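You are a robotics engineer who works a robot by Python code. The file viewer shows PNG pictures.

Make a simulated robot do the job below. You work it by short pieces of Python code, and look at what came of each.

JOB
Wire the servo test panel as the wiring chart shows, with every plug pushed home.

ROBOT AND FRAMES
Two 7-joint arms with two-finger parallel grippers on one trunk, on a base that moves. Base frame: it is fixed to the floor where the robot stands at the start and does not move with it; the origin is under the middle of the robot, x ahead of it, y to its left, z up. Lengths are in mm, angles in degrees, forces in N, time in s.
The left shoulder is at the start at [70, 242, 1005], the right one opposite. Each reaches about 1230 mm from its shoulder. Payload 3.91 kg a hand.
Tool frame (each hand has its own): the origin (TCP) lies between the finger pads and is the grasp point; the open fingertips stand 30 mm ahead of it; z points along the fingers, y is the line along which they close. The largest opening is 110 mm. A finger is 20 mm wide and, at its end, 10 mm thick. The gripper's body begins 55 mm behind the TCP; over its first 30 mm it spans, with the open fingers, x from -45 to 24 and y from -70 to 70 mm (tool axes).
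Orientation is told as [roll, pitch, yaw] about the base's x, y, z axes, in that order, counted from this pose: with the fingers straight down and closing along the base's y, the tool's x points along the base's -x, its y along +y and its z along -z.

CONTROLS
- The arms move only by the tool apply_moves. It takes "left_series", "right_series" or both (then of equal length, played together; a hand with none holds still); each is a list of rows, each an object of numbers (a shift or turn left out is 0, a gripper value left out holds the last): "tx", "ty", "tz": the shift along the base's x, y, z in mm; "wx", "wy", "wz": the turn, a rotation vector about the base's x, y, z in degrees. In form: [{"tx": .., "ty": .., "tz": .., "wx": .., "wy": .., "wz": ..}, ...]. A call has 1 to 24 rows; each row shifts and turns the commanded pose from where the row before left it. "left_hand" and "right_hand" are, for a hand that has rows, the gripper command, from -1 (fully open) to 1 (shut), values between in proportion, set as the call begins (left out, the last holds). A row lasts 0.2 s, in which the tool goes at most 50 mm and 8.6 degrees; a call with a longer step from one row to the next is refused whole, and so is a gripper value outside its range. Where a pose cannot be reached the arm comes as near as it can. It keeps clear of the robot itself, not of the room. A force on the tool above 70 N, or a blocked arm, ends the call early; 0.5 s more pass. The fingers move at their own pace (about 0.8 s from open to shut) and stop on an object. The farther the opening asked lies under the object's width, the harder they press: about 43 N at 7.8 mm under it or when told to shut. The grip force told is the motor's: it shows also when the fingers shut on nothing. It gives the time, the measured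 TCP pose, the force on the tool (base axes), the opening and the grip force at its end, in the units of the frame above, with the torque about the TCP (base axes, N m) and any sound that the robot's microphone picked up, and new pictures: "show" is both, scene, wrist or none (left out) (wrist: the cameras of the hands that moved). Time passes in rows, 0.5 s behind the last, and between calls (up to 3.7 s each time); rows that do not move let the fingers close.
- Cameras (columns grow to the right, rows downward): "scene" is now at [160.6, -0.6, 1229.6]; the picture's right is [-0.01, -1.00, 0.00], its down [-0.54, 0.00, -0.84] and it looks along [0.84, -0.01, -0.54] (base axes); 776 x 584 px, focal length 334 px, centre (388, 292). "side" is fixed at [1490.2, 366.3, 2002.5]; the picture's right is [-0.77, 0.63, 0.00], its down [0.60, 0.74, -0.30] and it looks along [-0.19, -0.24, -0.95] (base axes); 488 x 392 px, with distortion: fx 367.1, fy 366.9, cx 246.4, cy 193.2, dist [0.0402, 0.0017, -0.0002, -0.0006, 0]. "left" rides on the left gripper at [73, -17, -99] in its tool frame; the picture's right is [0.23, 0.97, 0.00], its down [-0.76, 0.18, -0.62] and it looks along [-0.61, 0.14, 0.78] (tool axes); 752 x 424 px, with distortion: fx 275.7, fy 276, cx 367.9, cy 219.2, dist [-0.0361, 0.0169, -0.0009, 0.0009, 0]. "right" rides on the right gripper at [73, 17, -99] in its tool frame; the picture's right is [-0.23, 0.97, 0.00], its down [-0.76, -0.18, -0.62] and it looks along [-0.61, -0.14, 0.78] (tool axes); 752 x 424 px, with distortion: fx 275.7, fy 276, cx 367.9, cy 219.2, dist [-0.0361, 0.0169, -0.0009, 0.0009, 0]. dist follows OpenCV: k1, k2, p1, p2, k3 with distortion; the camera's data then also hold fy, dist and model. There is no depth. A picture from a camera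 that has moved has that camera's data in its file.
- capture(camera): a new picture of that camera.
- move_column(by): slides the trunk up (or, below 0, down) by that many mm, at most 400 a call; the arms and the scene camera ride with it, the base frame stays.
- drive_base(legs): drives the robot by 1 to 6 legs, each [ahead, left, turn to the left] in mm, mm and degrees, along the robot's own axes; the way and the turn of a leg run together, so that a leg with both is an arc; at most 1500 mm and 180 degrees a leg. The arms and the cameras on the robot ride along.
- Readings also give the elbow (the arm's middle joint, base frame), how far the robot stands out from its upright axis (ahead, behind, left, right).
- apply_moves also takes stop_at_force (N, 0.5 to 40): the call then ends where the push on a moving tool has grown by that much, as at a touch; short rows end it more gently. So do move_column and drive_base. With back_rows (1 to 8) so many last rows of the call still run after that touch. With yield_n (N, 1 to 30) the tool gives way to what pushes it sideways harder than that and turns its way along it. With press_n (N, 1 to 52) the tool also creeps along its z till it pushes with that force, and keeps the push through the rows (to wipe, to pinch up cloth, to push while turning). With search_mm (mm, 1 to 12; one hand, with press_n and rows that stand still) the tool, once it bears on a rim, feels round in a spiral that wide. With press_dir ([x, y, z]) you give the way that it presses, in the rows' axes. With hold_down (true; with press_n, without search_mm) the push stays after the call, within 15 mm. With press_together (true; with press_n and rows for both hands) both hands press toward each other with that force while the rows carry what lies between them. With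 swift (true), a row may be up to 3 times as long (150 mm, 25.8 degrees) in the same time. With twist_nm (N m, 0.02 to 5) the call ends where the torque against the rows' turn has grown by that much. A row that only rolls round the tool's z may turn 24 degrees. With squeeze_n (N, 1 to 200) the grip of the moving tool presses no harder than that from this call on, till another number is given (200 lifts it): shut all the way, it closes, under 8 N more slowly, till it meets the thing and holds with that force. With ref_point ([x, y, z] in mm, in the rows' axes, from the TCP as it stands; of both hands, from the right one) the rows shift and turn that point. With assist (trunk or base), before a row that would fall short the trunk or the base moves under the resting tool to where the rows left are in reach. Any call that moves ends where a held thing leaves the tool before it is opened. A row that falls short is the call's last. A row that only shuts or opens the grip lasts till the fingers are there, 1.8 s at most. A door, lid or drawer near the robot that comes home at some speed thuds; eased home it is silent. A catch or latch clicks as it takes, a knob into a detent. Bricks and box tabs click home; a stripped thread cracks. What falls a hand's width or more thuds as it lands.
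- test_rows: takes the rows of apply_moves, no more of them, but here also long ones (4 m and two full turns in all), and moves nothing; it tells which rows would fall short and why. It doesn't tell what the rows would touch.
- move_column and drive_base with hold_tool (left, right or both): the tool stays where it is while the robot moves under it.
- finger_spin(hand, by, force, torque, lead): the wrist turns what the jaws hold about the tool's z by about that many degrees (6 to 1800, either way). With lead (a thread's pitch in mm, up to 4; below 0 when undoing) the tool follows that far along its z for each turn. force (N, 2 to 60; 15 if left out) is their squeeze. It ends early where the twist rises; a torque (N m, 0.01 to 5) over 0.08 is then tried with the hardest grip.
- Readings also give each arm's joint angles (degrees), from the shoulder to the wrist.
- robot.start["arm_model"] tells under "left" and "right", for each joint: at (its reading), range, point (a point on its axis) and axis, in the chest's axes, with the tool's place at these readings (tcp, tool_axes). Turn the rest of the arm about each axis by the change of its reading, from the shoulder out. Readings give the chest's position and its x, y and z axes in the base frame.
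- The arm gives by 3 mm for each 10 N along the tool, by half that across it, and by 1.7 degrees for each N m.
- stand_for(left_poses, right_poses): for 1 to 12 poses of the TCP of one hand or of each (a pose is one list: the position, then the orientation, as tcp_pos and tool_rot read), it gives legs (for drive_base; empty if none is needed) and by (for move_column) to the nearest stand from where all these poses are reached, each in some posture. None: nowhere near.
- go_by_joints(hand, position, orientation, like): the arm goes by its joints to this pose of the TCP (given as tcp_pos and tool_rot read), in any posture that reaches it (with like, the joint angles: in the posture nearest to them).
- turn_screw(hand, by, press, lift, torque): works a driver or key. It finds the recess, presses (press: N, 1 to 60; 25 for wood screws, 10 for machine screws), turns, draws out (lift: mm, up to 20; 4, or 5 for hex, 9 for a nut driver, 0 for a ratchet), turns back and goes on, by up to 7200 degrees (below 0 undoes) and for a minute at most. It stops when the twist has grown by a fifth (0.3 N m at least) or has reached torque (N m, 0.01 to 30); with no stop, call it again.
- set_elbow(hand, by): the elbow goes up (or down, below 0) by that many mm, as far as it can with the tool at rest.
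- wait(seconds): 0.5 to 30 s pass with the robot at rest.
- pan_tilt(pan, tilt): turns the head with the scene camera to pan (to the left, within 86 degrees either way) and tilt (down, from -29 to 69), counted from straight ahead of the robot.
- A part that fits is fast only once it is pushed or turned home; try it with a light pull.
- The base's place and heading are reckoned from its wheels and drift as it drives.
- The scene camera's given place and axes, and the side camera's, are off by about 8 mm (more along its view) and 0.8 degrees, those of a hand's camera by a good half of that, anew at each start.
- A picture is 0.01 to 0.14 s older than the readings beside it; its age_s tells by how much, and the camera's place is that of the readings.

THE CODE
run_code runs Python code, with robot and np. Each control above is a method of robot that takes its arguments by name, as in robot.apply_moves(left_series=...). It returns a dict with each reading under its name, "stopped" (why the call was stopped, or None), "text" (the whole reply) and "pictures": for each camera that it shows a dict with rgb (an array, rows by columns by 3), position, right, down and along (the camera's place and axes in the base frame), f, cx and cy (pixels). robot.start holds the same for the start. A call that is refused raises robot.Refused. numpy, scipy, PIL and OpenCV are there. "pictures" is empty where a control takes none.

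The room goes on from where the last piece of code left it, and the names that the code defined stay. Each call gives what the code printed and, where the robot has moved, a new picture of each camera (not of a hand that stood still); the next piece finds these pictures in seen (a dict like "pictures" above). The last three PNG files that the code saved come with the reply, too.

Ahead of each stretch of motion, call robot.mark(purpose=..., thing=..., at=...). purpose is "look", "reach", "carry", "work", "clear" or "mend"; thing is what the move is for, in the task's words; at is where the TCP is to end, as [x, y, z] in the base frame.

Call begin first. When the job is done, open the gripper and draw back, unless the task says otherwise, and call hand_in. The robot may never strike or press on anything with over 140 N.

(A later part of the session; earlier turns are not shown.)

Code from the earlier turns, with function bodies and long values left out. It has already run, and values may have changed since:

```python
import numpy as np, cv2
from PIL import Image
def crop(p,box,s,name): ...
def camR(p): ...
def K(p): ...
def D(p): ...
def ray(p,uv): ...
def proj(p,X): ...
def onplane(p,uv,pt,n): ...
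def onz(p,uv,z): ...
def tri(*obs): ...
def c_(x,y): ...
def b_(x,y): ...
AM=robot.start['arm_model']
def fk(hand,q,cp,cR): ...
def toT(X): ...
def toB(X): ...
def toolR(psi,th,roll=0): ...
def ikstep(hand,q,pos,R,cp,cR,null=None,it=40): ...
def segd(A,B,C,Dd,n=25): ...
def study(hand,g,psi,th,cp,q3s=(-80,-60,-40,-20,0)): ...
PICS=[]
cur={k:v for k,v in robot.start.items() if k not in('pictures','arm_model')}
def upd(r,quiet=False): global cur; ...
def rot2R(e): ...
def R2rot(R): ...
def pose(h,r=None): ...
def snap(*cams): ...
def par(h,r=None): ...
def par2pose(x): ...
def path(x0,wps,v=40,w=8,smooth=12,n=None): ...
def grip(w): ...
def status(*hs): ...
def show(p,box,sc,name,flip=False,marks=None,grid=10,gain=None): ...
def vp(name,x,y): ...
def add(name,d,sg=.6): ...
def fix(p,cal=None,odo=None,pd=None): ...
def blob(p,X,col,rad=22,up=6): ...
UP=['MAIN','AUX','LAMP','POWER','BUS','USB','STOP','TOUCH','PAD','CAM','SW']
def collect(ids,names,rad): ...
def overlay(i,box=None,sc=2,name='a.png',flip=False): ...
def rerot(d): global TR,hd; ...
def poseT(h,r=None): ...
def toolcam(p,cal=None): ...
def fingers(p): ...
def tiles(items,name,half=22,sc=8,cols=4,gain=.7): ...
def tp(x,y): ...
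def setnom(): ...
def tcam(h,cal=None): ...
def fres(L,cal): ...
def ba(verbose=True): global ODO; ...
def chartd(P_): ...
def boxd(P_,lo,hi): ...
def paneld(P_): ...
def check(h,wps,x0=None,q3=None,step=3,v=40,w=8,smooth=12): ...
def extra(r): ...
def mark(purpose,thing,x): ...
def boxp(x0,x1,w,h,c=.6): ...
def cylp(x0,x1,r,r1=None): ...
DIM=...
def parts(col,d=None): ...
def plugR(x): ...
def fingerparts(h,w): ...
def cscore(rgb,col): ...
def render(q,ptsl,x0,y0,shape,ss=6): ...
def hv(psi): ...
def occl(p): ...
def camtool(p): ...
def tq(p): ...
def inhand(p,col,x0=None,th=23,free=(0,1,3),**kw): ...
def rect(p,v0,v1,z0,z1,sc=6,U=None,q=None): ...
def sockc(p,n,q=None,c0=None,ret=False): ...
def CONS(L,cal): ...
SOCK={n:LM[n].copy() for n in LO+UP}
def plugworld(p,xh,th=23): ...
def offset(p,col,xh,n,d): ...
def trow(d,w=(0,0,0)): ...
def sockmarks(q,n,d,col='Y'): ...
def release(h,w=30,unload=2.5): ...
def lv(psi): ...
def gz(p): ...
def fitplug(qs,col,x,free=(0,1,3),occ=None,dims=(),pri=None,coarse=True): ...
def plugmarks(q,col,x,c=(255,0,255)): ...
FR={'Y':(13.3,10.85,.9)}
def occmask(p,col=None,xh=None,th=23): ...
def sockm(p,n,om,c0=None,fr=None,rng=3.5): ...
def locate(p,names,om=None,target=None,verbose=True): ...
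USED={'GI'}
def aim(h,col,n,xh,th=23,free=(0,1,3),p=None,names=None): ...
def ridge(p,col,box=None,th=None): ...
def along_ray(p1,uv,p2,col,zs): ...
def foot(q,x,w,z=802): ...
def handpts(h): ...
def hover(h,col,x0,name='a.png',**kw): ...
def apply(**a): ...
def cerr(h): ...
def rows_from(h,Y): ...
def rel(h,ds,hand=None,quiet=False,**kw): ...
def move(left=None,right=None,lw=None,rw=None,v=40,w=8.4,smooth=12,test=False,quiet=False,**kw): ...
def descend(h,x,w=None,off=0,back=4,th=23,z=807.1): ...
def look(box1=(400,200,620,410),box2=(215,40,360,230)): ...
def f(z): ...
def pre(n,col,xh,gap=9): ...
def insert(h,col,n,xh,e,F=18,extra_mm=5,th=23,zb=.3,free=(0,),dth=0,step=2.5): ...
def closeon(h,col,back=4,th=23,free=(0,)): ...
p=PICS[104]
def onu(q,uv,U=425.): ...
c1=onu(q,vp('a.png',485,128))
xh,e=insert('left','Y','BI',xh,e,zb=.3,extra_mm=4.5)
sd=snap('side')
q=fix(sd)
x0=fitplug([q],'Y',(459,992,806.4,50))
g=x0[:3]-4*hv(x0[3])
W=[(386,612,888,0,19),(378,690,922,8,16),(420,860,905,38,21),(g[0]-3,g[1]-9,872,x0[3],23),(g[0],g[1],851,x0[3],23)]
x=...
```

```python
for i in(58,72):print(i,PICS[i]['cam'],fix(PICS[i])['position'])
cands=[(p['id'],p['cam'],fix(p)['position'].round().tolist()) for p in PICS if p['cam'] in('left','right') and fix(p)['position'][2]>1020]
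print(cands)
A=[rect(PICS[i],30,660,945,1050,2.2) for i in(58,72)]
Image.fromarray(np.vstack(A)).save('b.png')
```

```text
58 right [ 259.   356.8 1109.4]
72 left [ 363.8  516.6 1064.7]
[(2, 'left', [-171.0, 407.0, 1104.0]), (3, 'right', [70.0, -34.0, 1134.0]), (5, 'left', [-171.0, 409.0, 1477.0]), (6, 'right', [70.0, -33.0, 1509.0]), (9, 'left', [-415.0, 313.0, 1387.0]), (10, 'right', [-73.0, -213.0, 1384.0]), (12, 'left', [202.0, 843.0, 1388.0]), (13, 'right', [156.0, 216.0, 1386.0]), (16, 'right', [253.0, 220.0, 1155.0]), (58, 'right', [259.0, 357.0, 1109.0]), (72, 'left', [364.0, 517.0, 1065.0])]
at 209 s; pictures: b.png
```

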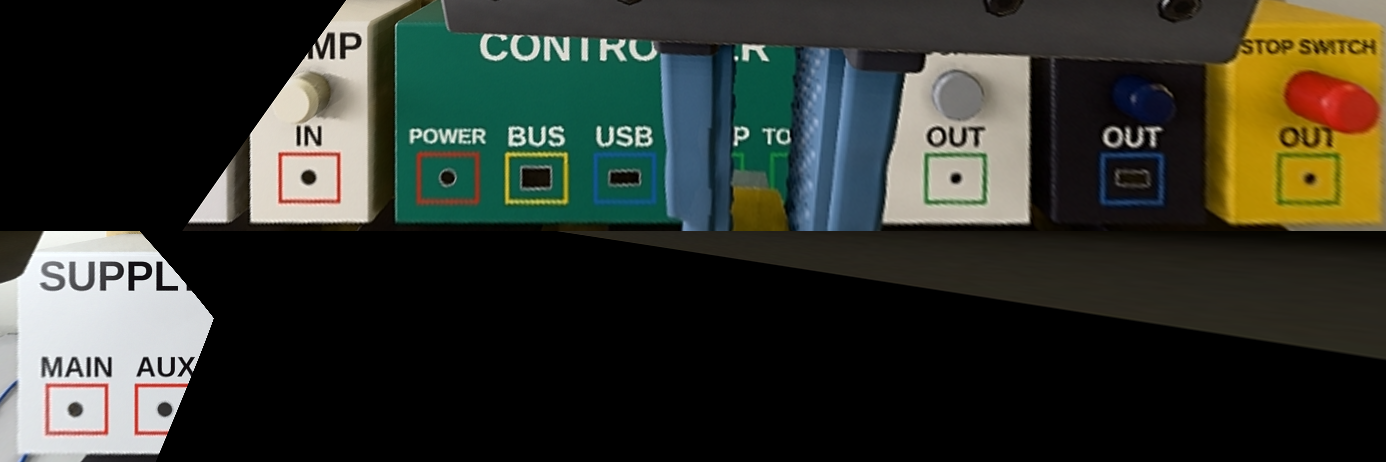

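```python
for c in'RGB':FR[c]=FR['Y']
for i in(58,72):
    om=occmask(PICS[i],'Y' if i==58 else None,np.array([4,0,0,0,0,0.]))
    for n in UP:
        q=fix(PICS[i]);uv=proj(q,SOCK[n])[0]
        if (SOCK[n]-q['position'])@q['along']>20 and 20<uv[0]<730 and 10<uv[1]<410:
            r=sockm(PICS[i],n,om)
            if r:print(i,n,np.round(r[0],2),'%.2f %.0f %.0f'%r[1:])
if descend('left',x,back=5.5):
    xh=closeon('left','Y',5)
    P=pre('BUS','Y',xh)
    W=[(452,982,860,51,23),(425,880,950,38,22),(388,750,985,14,19),(374,640,990,2,19),(374,500,988,0,20),(377,420,978,0,22),P]
    check('left',W,step=2);move(left=W,test=True)
```

```text
58 LAMP [519.4 969.2] 0.95 43 53
58 POWER [456.3 969. ] 0.87 43 53
58 BUS [416.1 969. ] 0.83 43 53
58 USB [376. 969.] 0.90 43 53
58 TOUCH [295.7 968.8] 0.89 12 4
58 PAD [225.6 968.7] 0.88 43 53
58 CAM [145.4 968.7] 0.68 43 53
58 SW [ 65.3 968.6] 0.76 43 53
72 MAIN [625. 969.] 0.94 43 53
72 AUX [584.7 968.9] 0.98 22 35
STOPPED: stopped in row 5 (left hand): the force on the tool passed its limit at 113 N (the readings are from after the stop); the commanded pose is now the measured one
  >> stops so far: 1, the hardest at 113 N
  >> stopped in row 5 (left hand): the force on the tool passed its limit at 113 N (the readings are from after the stop); the commanded pose is now the measured one
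left t211 G [454.4 987.7 807.   51.5  23.2   0. ] F [ 0.9 -0.9 -0.1] w 24.7 0.1 q [  74.   62. -111.  102. -133.   64.  -70.] elb [  75. 1192. 1281.]
   err [array([0., 0., 0.])]
  >> stops so far: 1, the hardest at 113 N
left t212 G [451.9 987.5 807.7  51.5  23.2   0. ] F [ 0.  -0.4  1.9] w 15.9 43.2 q [  74.   62. -111.  102. -133.   64.  -70.] elb [  74. 1195. 1284.]
pic 108 in hand [ 6.7  0.  -0.6  0.   0.   0. ]
1 [450. 976. 864.  50.  23.   0.] [  79.   63. -111.  106. -130.   67.  -73.] 34 134 155 122 230
3 [435. 919. 916.  43.  22.   0.] [  82.   64. -111.  113. -129.   70.  -75.] 31 113 161 101 207
5 [418. 856. 957.  33.  21.   0.] [  86.   62. -111.  120. -127.   72.  -80.] 24 77 128 99 194
7 [397. 782. 976.  20.  20.   0.] [  87.   59. -111.  124. -126.   72.  -86.] 20 43 77 103 183
9 [382. 706. 987.   9.  19.   0.] [  88.   53. -111.  127. -125.   72.  -89.] 17 27 40 107 165
11 [374. 627. 990.   2.  19.   0.] [  88.   45. -111.  127. -125.   72.  -89.] 17 19 50 108 154
13 [374. 548. 989.   1.  20.   0.] [  88.   36. -111.  124. -124.   74.  -83.] 20 17 51 108 150
15 [375. 469. 984.   0.  21.   0.] [  88.   26. -111.  120. -124.   75.  -78.] 24 13 49 104 145
17 [382. 416. 970.   0.  23.   0.] [  87.   20. -111.  116. -126.   76.  -75.] 28 16 39 91 132
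min: joint margin, hand-chart, hand-panel, forearm-chart, forearm-panel [ 17  11  39  91 132]
18 every row is in reach
at 212 s; hardest force stop 113 N; pictures: scene, left, side, h.png
```

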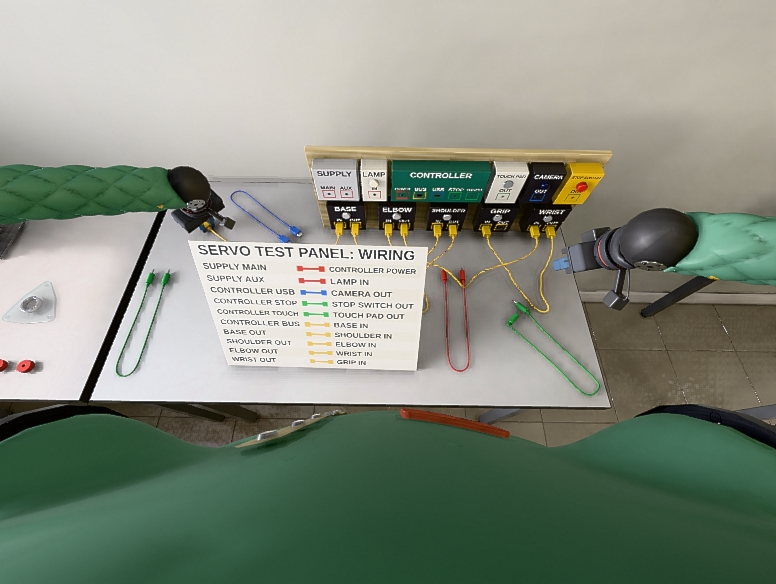

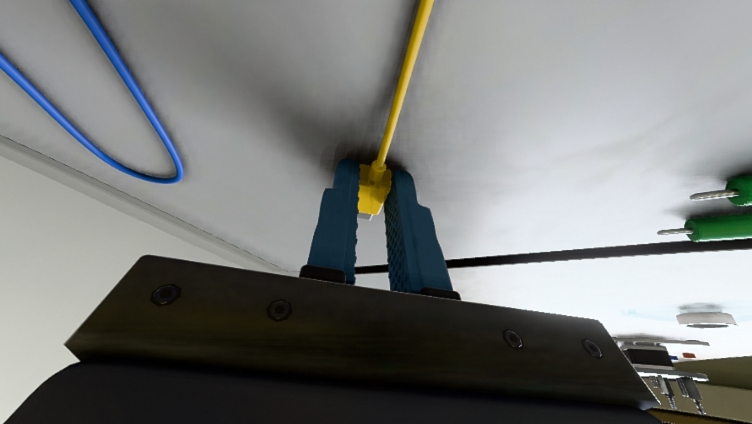

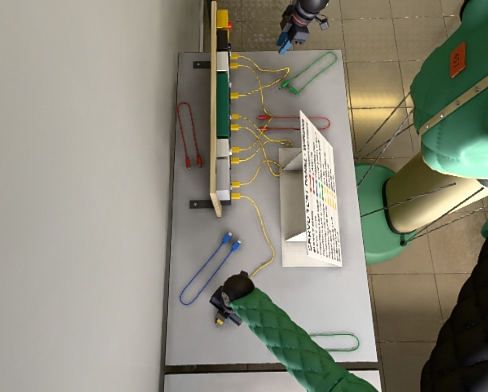

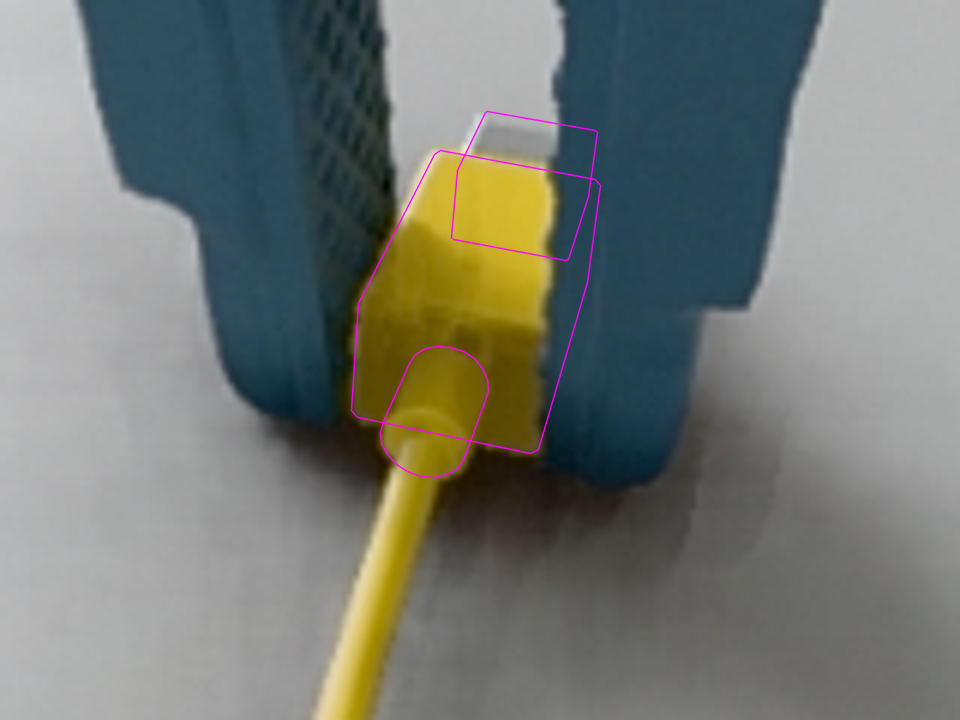

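```python
SOCK['MAIN'][1]=624.0;SOCK['AUX'][1]=584.0;SOCK['LAMP'][1]=519.2;SOCK['PAD'][1]=226;SOCK['CAM'][1]=145.9;SOCK['SW'][1]=65.8
def descend(h,x,w=None,off=0,back=4,th=23,z=807.5,roll=0):
    ps=x[3];x0=par(h);ps=x0[3]+(ps-x0[3]+180)%360-180;g=x[:3]-back*hv(ps)+off*lv(ps)
    H=x0[2]-z;hs=[k for k in(11,5.8,3,1.2,0) if k<H-4];n=max(1,int(np.ceil((H-hs[0])/12)));hs=list(np.linspace(H,hs[0],n+1)[1:-1])+hs
    T=np.array([g[0],g[1],z,ps,th,roll]);Y=[]
    for k in hs:
        f=min(1,(H-k)/max(1,H-14)*1.15);y=x0+(T-x0)*f;y[2]=z+k;Y.append(y)
    a={h+'_series':rows_from(h,np.array(Y))}
    if w is not None:a[h+'_hand']=grip(w)
    r=upd(apply(**a),True);extra(r);status(h)
    F=np.array(cur[h+'_ft_force']);return not r['stopped'] and F[2]<2.5 and abs(par(h)[2]-z)<1.8
W=[(452,982,860,51,23),(425,880,950,38,22),(390,750,985,14,18),(379,640,988,2,17),(379,500,985,0,17),(380,424,978,0,20),P]
check('left',W,step=20)
if move(left=W,test=True):
    mark('carry','yellow plug to CONTROLLER BUS',P);move(left=W)
    xh,e=aim('left','Y','BUS',xh,free=(0,1))
```

```text
17 [382. 416. 970.   0.  23.   0.] [  87.   20. -111.  116. -126.   76.  -75.] 28 16 39 91 132
min: joint margin, hand-chart, hand-panel, forearm-chart, forearm-panel [ 18  16  36  91 132]
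18 every row is in reach
  >> stops so far: 1, the hardest at 113 N
left t216 G [382.2 414.9 972.3   0.1  22.9   0. ] F [-0.   0.2 -0.4] w 15.9 43.3 q [  82.   22. -106.  117. -129.   81.  -78.] elb [ 317.  901. 1299.]
   err [array([ 0.3, -0.8,  1.4])]
pic 109 in hand [ 7.   0.5 -0.6  0.   0.   0. ]
    MAIN [1.62, 1.0] score 0.89 vis 43 53
    AUX [1.0, 1.0] score 0.91 vis 43 53
    LAMP [1.0, 1.12] score 0.93 vis 43 53
    BUS [0.25, 1.12] score 0.90 vis 13 12
    USB [-0.25, 1.12] score 0.93 vis 22 50
    STOP [-0.38, 1.25] score 0.92 vis 43 53
    TOUCH [-0.75, 1.25] score 0.92 vis 43 53
    PAD [-1.25, 1.38] score 0.97 vis 37 50
panel shift [-1.04, -0.05, 1.75]
tip [415.2 414.8 973.1] socket-tip [8.73, 1.2, -2.07] plug ypr [ 0.   0.2 -0.1]
at 216 s; pictures: scene, left, side, a.png
```

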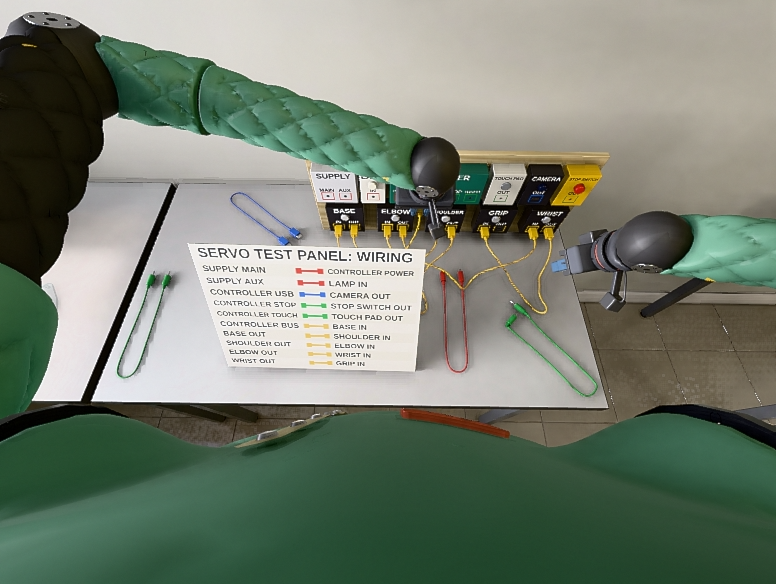

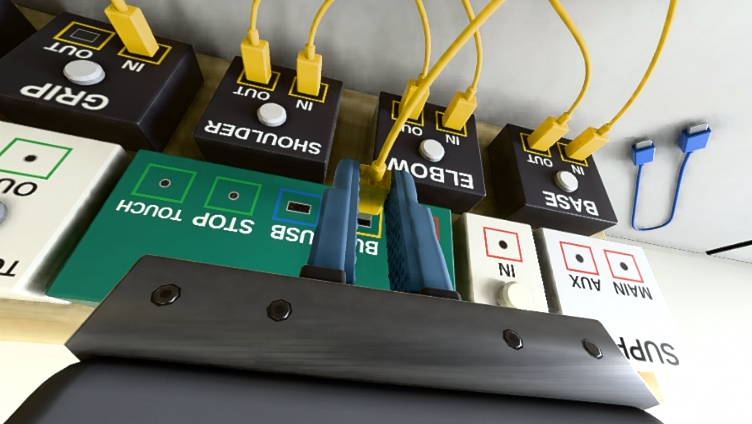

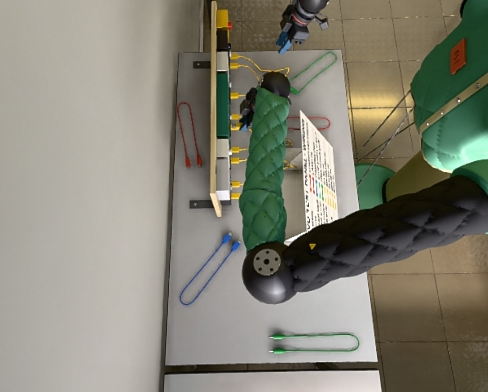

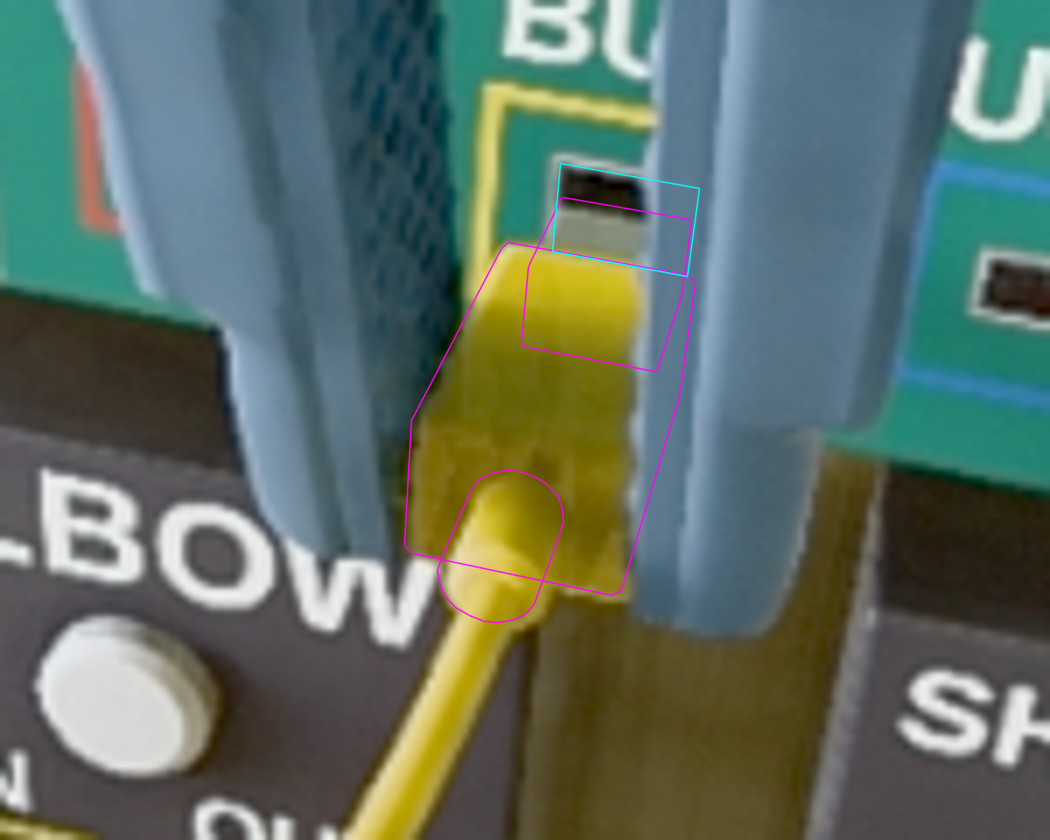

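```python
xh,e=insert('left','Y','BUS',xh,e,zb=.2)
a=look((290,140,620,400),(160,40,360,380))
```

```text
>> heard: snap
  >> stops so far: 1, the hardest at 113 N
left t219 G [404.4 415.5 969.7  -0.2  22.6  -0.3] F [-16.9  -1.5   5.8] w 15.6 43.4 q [  82.   22. -106.  114. -128.   79.  -80.] elb [ 315.  906. 1299.]
moved [22.3  0.6 -2.7 -0.3 -0.3 -0.3] expected 21.731837762648922 torque [-0.03, 0.19, -0.03]
pic 110 in hand [ 7.3  0.5 -0.6  0.   0.   0. ]
    MAIN [1.62, -0.12] score 0.90 vis 43 53
    AUX [1.12, -0.12] score 0.92 vis 43 53
    LAMP [1.25, 0.0] score 0.95 vis 43 53
    POWER [1.0, 0.0] score 0.93 vis 22 18
    USB [0.25, 0.12] score 0.94 vis 43 53
    STOP [0.12, 0.25] score 0.94 vis 43 53
    TOUCH [-0.12, 0.25] score 0.94 vis 43 53
    PAD [-0.5, 0.38] score 0.98 vis 22 16
panel shift [-0.65, 0.35, 0.57]
tip [437.2 417.1 969.7] socket-tip [-12.88, -0.63, 0.09] plug ypr [-0.2  0.6 -0.3]
[111, 112]
at 219 s; pictures: scene, left, side, a.png, b.png, c.png
```

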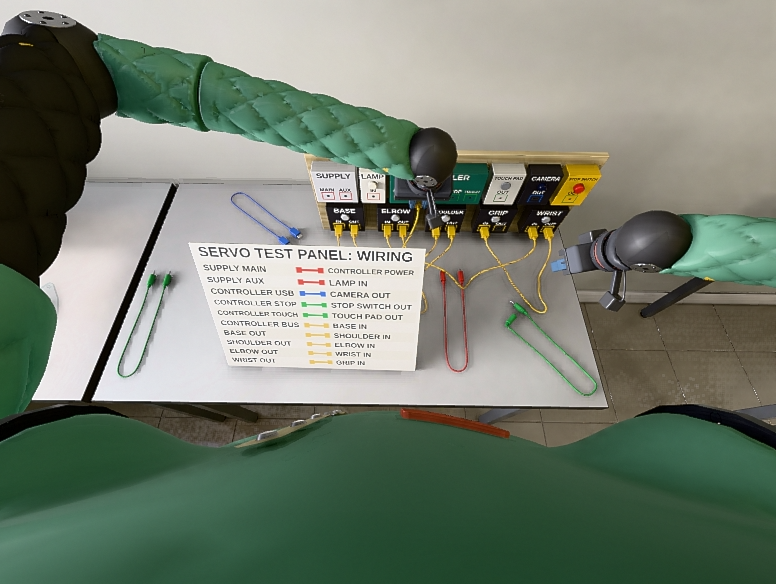

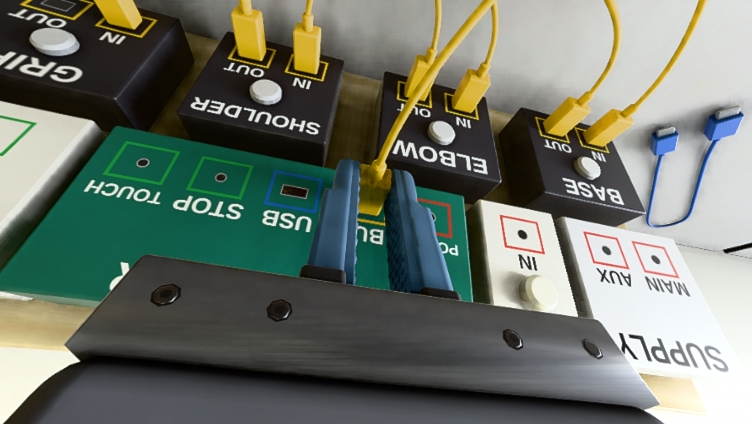

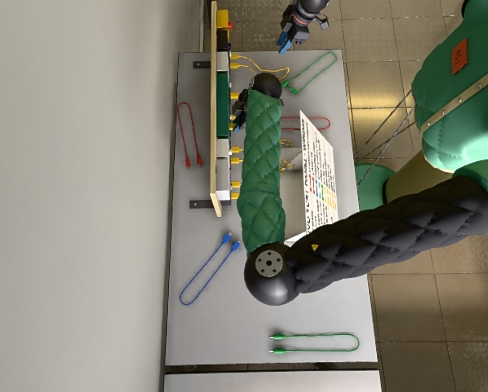

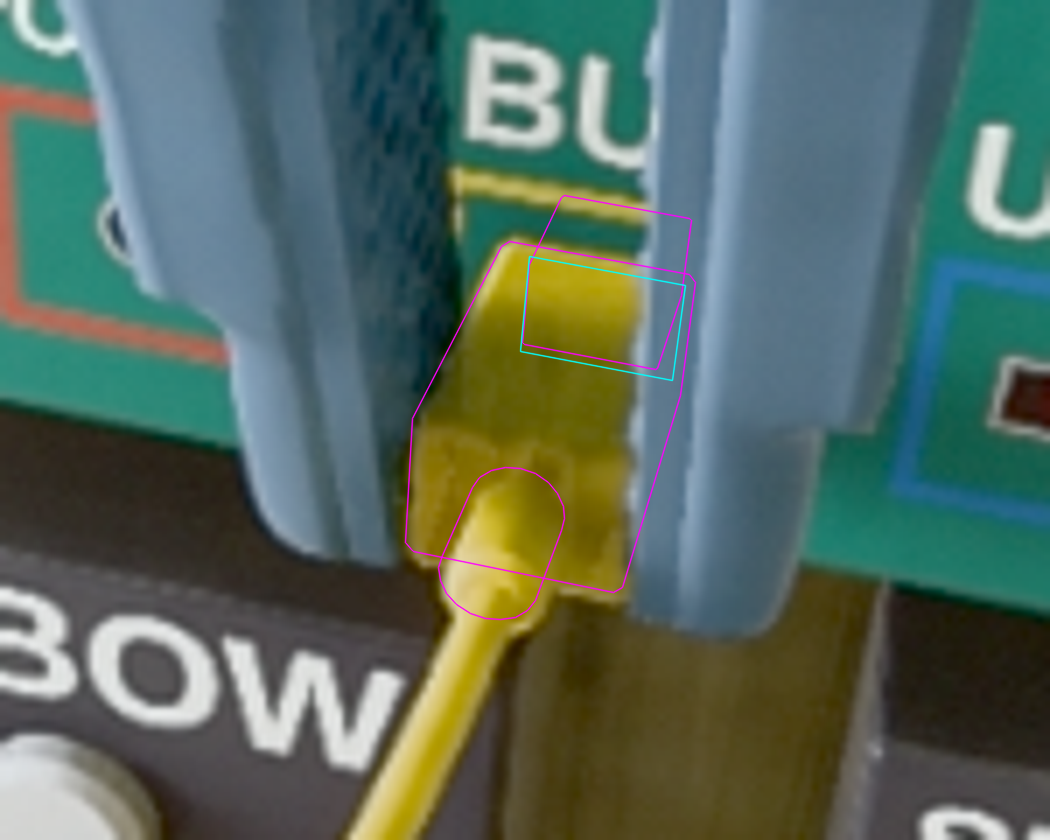

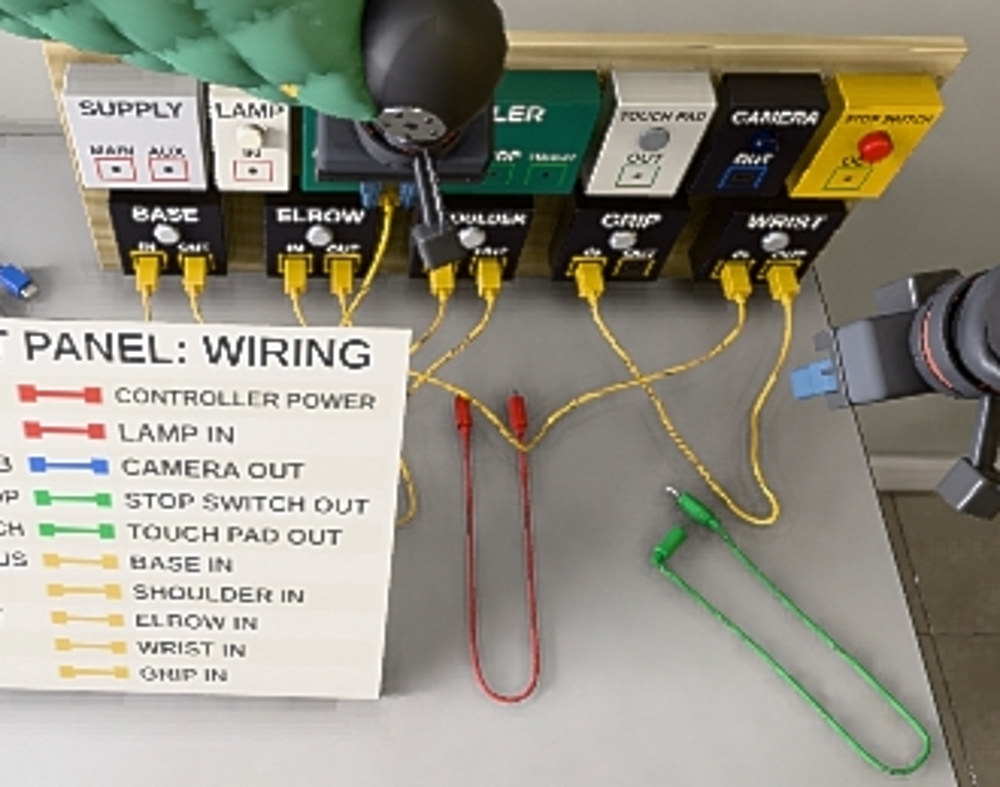

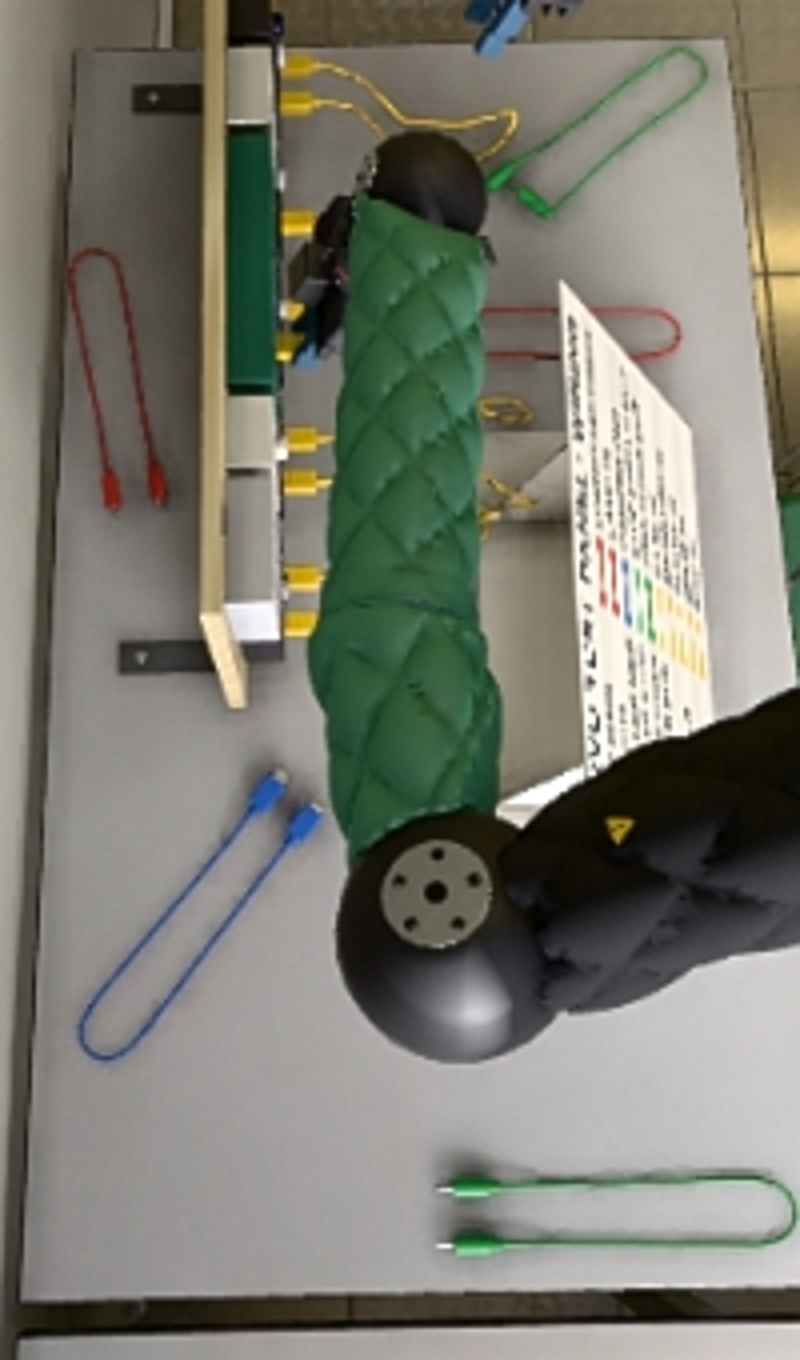

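```python
USED.add('BUS')
q=fix(a[1])
xb=[fitplug([q,fix(a[0])] if i==0 else [q],'B',(u,v,804.3,-130)) for i,(u,v) in enumerate([(444,743),(413,768)])];print(xb)
qs=[fix(PICS[i]) for i in(91,104,105,110)]
for x0 in xb:
    print(fitplug(qs,'B',x0,free=(0,1,3),dims=('L','W','H')))
WR=[(270,180,1040,0,23),(330,420,1110,-45,23),(390,700,1090,-110,23),(417,772,920,-130,23),(416,771,850,-130,23),(416,771,807,-130,23)]
check('right',WR,step=2);move(right=WR,test=True)
```

```text
[array([ 443.7,  743.7,  804.3, -133.2,    0. ,    0. ]), array([ 411.6,  766.7,  804.3, -128.6,    0. ,    0. ])]
(array([ 448.7,  749.2,  804.3, -128.3,    0. ,    0. ]), {'L': 17.75, 'W': 16.4, 'H': 9.11})
(array([ 416.9,  775.3,  804.3, -131.1,    0. ,    0. ]), {'L': 18.76, 'W': 16.22, 'H': 8.39})
1 [ 261.  154. 1006.    5.   23.    0.] [ 107.   75. -137.  142. -136.   61. -104.] 2 208 160 289 263
3 [ 278.  213. 1050.   -6.   23.    0.] [ 113.   61. -137.  143. -130.   67.  -82.] 1 150 164 252 272
5 [ 297.  286. 1071.  -20.   23.    0.] [ 117.   43. -137.  140. -121.   69.  -57.] 4 100 156 210 270
7 [ 315.  360. 1092.  -34.   23.    0.] [ 122.   26. -137.  135. -108.   66.  -39.] 9 97 158 204 273
9 [ 333.  432. 1109.  -48.   23.    0.] [ 126.   12. -137.  127.  -92.   61.  -28.] 10 118 157 225 275
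11 [ 347.  500. 1104.  -64.   23.    0.] [ 127.    2. -137.  118.  -77.   60.  -20.] 10 120 136 230 258
13 [ 362.  568. 1099.  -79.   23.    0.] [ 126.   -6. -137.  107.  -63.   61.  -14.] 10 128 117 236 239
15 [ 376.  636. 1095.  -95.   23.    0.] [ 123.  -13. -137.   96.  -51.   65.   -8.] 10 143 104 246 222
17 [ 391.  700. 1084. -110.   23.    0.] [ 119.  -17. -137.   85.  -43.   69.    0.] 6 160 109 254 192
19 [ 402.  732. 1014. -119.   23.    0.] [ 110.  -19. -137.   77.  -45.   71.    8.] 4 135 58 219 158
21 [ 413.  762.  943. -127.   23.    0.] [ 100.  -21. -137.   67.  -47.   73.   15.] 2 145 58 198 114
23 [ 416.  771.  866. -130.   23.    0.] [  91.  -21. -137.   59.  -52.   74.   17.] 2 169 65 165 62
25 [ 416.  771.  807. -130.   23.    0.] [  84.  -22. -137.   54.  -57.   74.   16.] 1 196 65 134 28
min: joint margin, hand-chart, hand-panel, forearm-chart, forearm-panel [  1  88  48 134  28]
26 right hand would fall short: row 7, 8, 9, 10, 11, 12, 13, 14, 15, 16, 17, 18, 19, 20, 21, 22, 23, 24 (row 7: the arm would meet the other arm; short by 25.0 mm and 4.0 degrees; the last pose is in reach with the trunk moved by -200.0 mm; with assist the robot looks for a place from which the rows are in reach)
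at 219 s; pictures: scene, side
```

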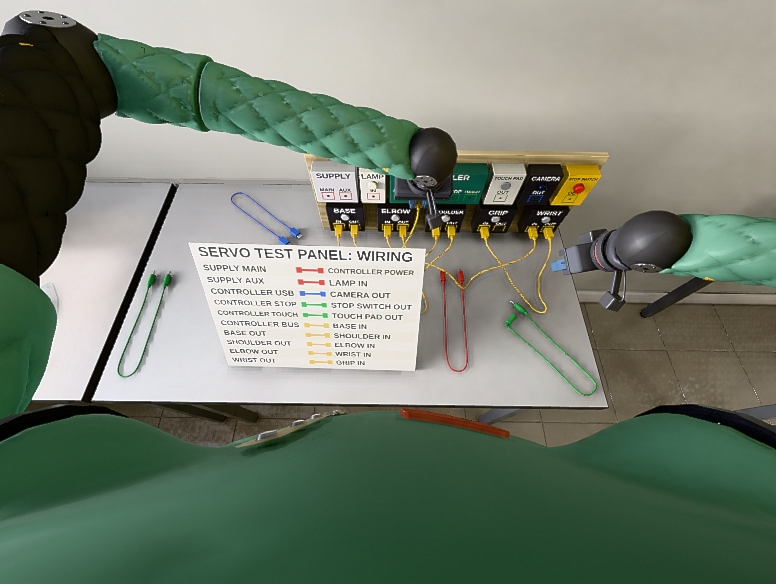

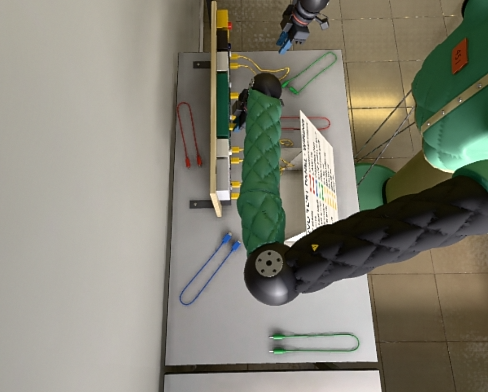

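```python
WL=[(384,416,1000,0,19),(378,500,1030,0,17),(372,800,1030,0,19),(300,1020,930,0,23),(284,1046,851,0,23)]
check('left',WL,step=4)
move(left=WL,right=WR,test=True)
WL2=[(384,416,1000,0,19),(372,470,1080,15,19),(390,700,1090,130,21),(416,775,940,215,23),(417,776,850,230,23),(417,776,807,230,23)]
check('left',WL2,step=3);move(left=WL2,test=True)
```

```text
0 [394. 416. 985.  -0.  21.  -0.] [  83.   22. -106.  115. -124.   78.  -81.] 29 34 38 113 133
4 [ 377.  546. 1030.    0.   17.    0.] [  88.   37. -106.  124. -119.   77.  -88.] 20 57 82 149 179
8 [ 374.  698. 1030.    0.   18.    0.] [  87.   55. -106.  128. -121.   73. -101.] 16 52 85 141 202
12 [ 358.  844. 1010.    0.   20.    0.] [  84.   72. -106.  129. -123.   65. -116.] 15 23 159 116 280
16 [314. 977. 949.   0.  22.   0.] [  76.   85. -106.  125. -128.   52. -127.] 19 88 292 140 381
20 [ 284. 1046.  851.    0.   23.    0.] [  65.   86. -106.  117. -135.   39. -128.] 27 159 362 178 428
min: joint margin, hand-chart, hand-panel, forearm-chart, forearm-panel [ 15  13  38 110 133]
26 every row is in reach
2 [ 376.  451. 1051.   10.   19.    0.] [  91.   25. -106.  120. -116.   82.  -72.] 24 74 102 167 196
5 [ 375.  504. 1081.   32.   19.    0.] [  94.   28. -106.  121. -110.   87.  -53.] 23 110 120 196 220
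8 [ 378.  551. 1084.   56.   20.    0.] [  94.   30. -106.  120. -105.   92.  -35.] 23 124 111 206 213
11 [ 382.  599. 1086.   79.   20.    0.] [  94.   34. -106.  118.  -99.   96.  -17.] 19 134 98 220 203
14 [ 386.  646. 1088.  103.   21.    0.] [  94.   38. -106.  115.  -93.   97.   -1.] 18 155 94 238 194
17 [ 390.  693. 1090.  127.   21.    0.] [  94.   43. -106.  112.  -86.   97.   15.] 18 167 97 248 181
20 [ 396.  718. 1054.  151.   21.    0.] [  91.   45. -106.  108.  -82.   94.   32.] 21 162 69 226 155
23 [ 404.  739. 1012.  174.   22.    0.] [  88.   48. -106.  104.  -79.   88.   48.] 27 173 25 202 135
26 [411. 760. 970. 198.  23.   0.] [  84.   51. -106.  101.  -76.   80.   64.] 35 163 51 182 136
29 [416. 775. 906. 221.  23.   0.] [  79.   53. -106.   99.  -76.   70.   79.] 41 164 65 153 146
32 [417. 776. 807. 230.  23.   0.] [  71.   51. -106.   93.  -78.   61.   83.] 41 197 70 120 146
min: joint margin, hand-chart, hand-panel, forearm-chart, forearm-panel [ 18  34  25 114 133]
32 every row is in reach
at 219 s; pictures: scene, side
```

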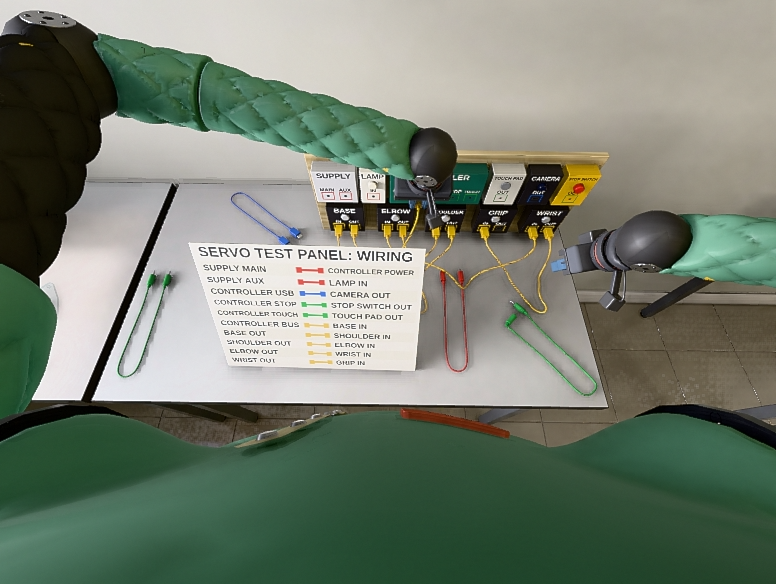

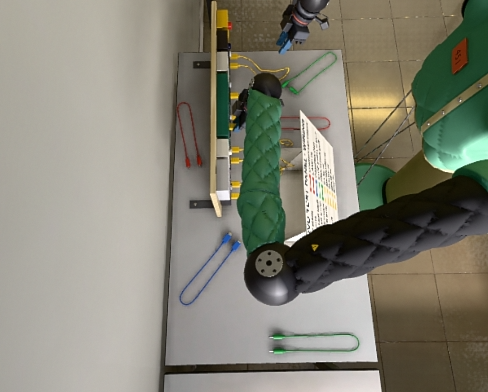

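```python
for q3 in(-70,-90,-105,-120):
    print(q3);check('right',WR,step=100,q3=q3)
print(AM['right']['range'])
p=PICS[110];show(p,(630,90,752,190),8,'a.png',marks=plugmarks(fix(p),'B',[448.7,749.2,804.3,-128.3,0,0])+plugmarks(fix(p),'B',[416.9,775.3,804.3,-131.1,0,0]))
```

```text
-70
25 [ 416.  771.  807. -130.   23.    0.] [  50.  -14.  -70.   54. -133.  110.   13.] 5 196 65 -47 5
min: joint margin, hand-chart, hand-panel, forearm-chart, forearm-panel [-18  88  48 -47   2]
-90
25 [ 416.  771.  807. -130.   23.    0.] [  60.  -12.  -90.   54. -110.  100.   19.] 11 196 65 26 -14
min: joint margin, hand-chart, hand-panel, forearm-chart, forearm-panel [  1  88  48  26 -14]
-105
25 [ 416.  771.  807. -130.   23.    0.] [  68.  -13. -105.   54.  -93.   92.   21.] 10 196 65 83 -10
min: joint margin, hand-chart, hand-panel, forearm-chart, forearm-panel [  1  88  48  83 -10]
-120
25 [ 416.  771.  807. -130.   23.    0.] [  76.  -16. -120.   54.  -77.   83.   20.] 7 196 65 119 9
min: joint margin, hand-chart, hand-panel, forearm-chart, forearm-panel [  1  88  48 119   9]
[[-66.0, 170.0], [-23.0, 147.0], [-147.0, 147.0], [2.0, 144.0], [-164.0, 164.0], [-115.0, 115.0], [-172.0, 172.0]]
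at 219 s; pictures: a.png
```

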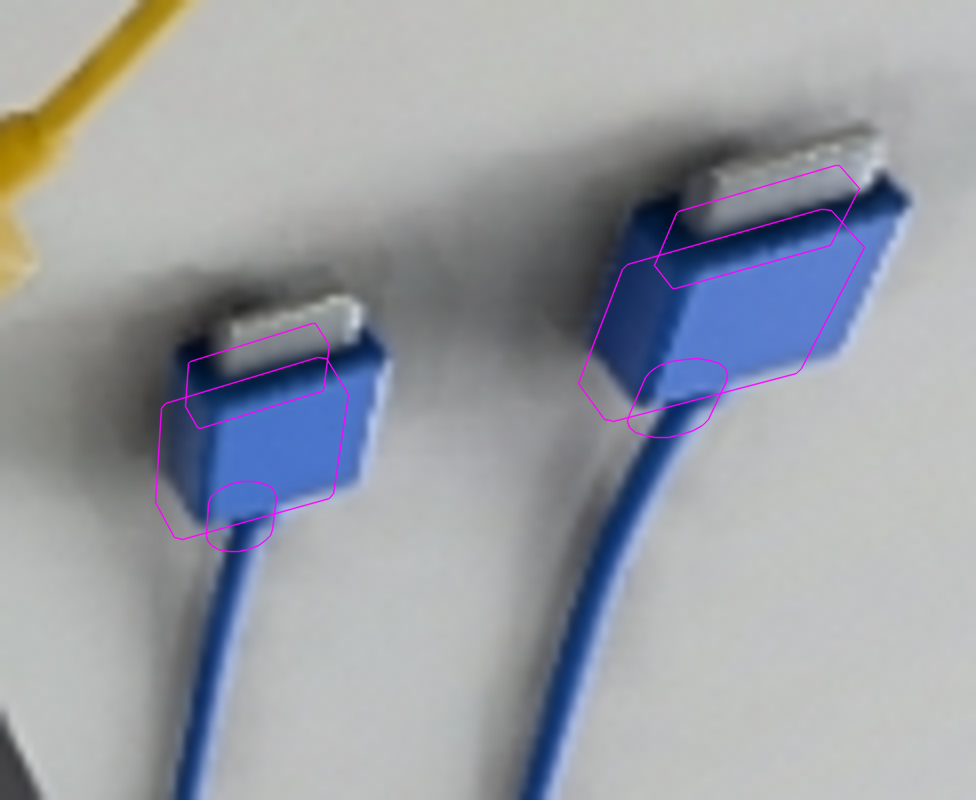

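```python
W=[(386,416,1000,0,19),(372,470,1080,18,19),(388,720,1085,145,21),(412,782,940,215,23),(415,772,849,230,23)]
check('left',W,step=4)
if move(left=W,test=True):
    mark('clear','yellow plug in CONTROLLER BUS',W[0]);release('left',25)
    mark('reach','blue plug',(415,772,807,230,23));move(left=W)
    x=hover('left','B',(412,768,230))
    print(fitplug([fix(PICS[-1])],'B',x,dims=('L','W','H'),occ=[occl(PICS[-1])]))
```

```text
3 [ 373.  471. 1077.   19.   19.    0.] [  93.   26. -106.  121. -112.   84.  -64.] 23 100 121 190 220
7 [ 376.  533. 1081.   50.   20.    0.] [  94.   29. -106.  120. -106.   91.  -39.] 24 120 112 201 215
11 [ 380.  594. 1082.   81.   20.    0.] [  94.   33. -106.  117.  -98.   96.  -15.] 19 132 95 218 200
15 [ 384.  656. 1084.  112.   20.    0.] [  94.   39. -106.  114.  -90.   97.    6.] 18 156 90 239 188
19 [ 388.  717. 1084.  144.   21.    0.] [  94.   46. -106.  111.  -82.   96.   27.] 19 168 97 244 169
23 [ 398.  746. 1023.  175.   22.    0.] [  88.   49. -106.  105.  -78.   88.   48.] 27 171 39 207 145
27 [409. 774. 959. 206.  23.   0.] [  83.   53. -106.  101.  -76.   77.   69.] 38 155 67 177 142
31 [415. 772. 849. 230.  23.   0.] [  74.   53. -106.   96.  -78.   63.   85.] 41 174 66 128 144
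min: joint margin, hand-chart, hand-panel, forearm-chart, forearm-panel [ 18  35  38 115 134]
31 every row is in reach
  >> stops so far: 1, the hardest at 113 N
  >> stops so far: 1, the hardest at 113 N
  >> stops so far: 1, the hardest at 113 N
left t227 G [413.2 772.8 849.6 230.   23.3  -0.2] F [ 0.  -0.4 -1.4] w 24.6 0.1 q [ 70.  54. -99.  98. -81.  66.  87.] elb [ 127. 1155. 1255.]
   err [array([-1.5,  0.8,  0.1])]
pic 113 plug [409.8 763.3 804.3 229.7   0.    0. ]
(array([410.2, 764. , 804.3, 230.7,   0. ,   0. ]), {'L': 27.94, 'W': 16.71, 'H': 12.06})
at 227 s; pictures: scene, left, side, a.png
```

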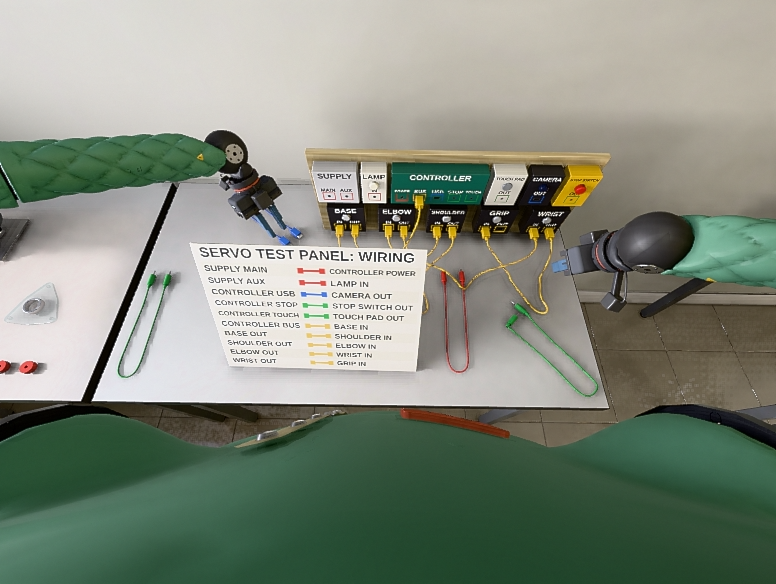

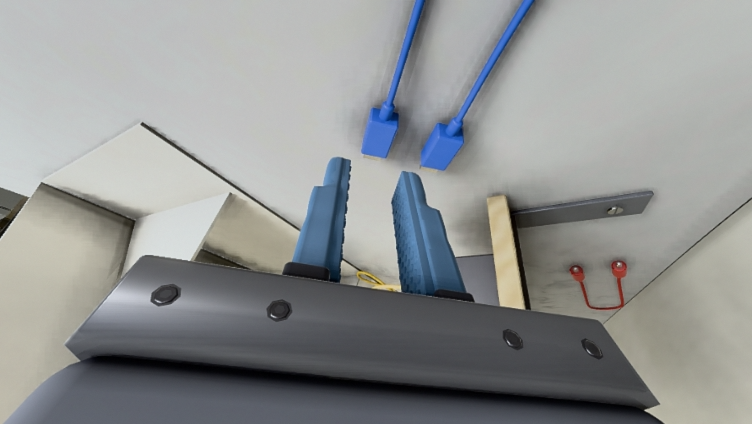

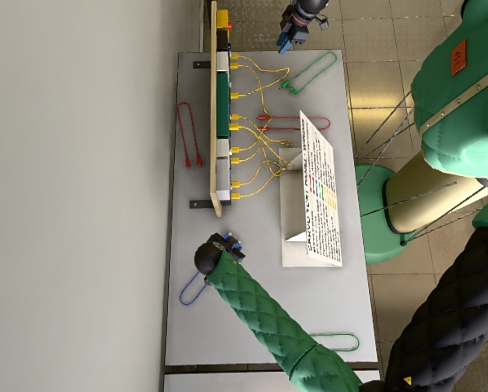

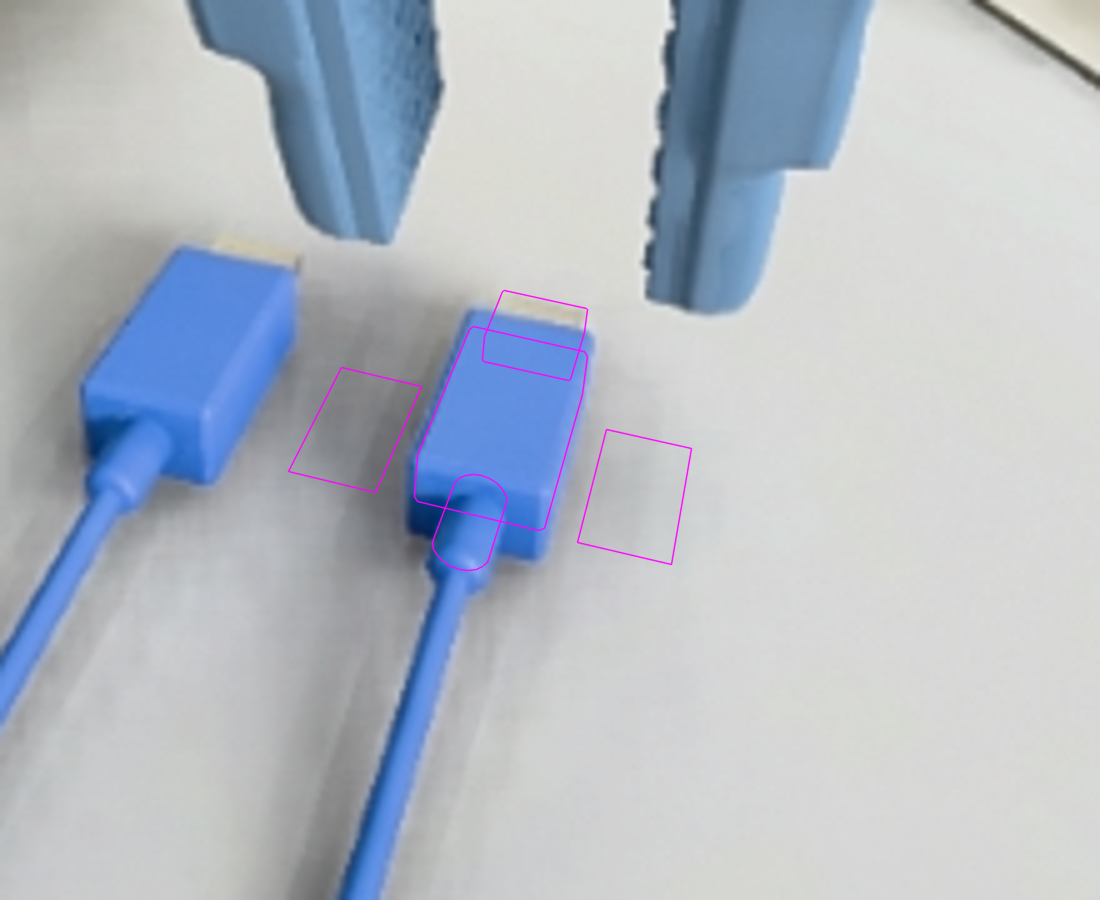

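```python
DIM['B'].update(L=27.3,W=16.2,H=12.2,rl=8,rr=3.5,nl=10,nw=12,nh=4.5)
p=PICS[113];q=fix(p);x=fitplug([q],'B',(410.2,764,806.4,230.5),occ=[occl(p)]);print(x)
x2=fitplug([q],'B',(442,740,806.4,230.5),occ=[occl(p)]);print(x2)
show(p,(350,95,475,180),9,'a.png',True,marks=plugmarks(q,'B',x)+plugmarks(q,'B',x2))
for i,nm in((110,'b.png'),(104,'c.png')):
    p=PICS[i];q=fix(p);xs=[fitplug([q],'B',k) for k in(x,x2)];print(xs)
    uv=np.vstack([proj(q,k[:3]) for k in xs]);c=uv.mean(0)
    show(p,(c[0]-60,c[1]-35,min(752,c[0]+60),c[1]+30),9,nm,marks=sum([plugmarks(q,'B',k) for k in xs],[]))
```

```text
[411.3 765.8 806.4 230.6   0.    0. ]
[442.2 740.6 806.4 230.3   0.    0. ]
[array([414.1, 772.3, 806.4, 237.2,   0. ,   0. ]), array([446.2, 749.9, 806.4, 238.1,   0. ,   0. ])]
[array([419.2, 775.8, 806.4, 230.5,   0. ,   0. ]), array([449.5, 749. , 806.4, 227.7,   0. ,   0. ])]
at 227 s; pictures: a.png, b.png, c.png
```

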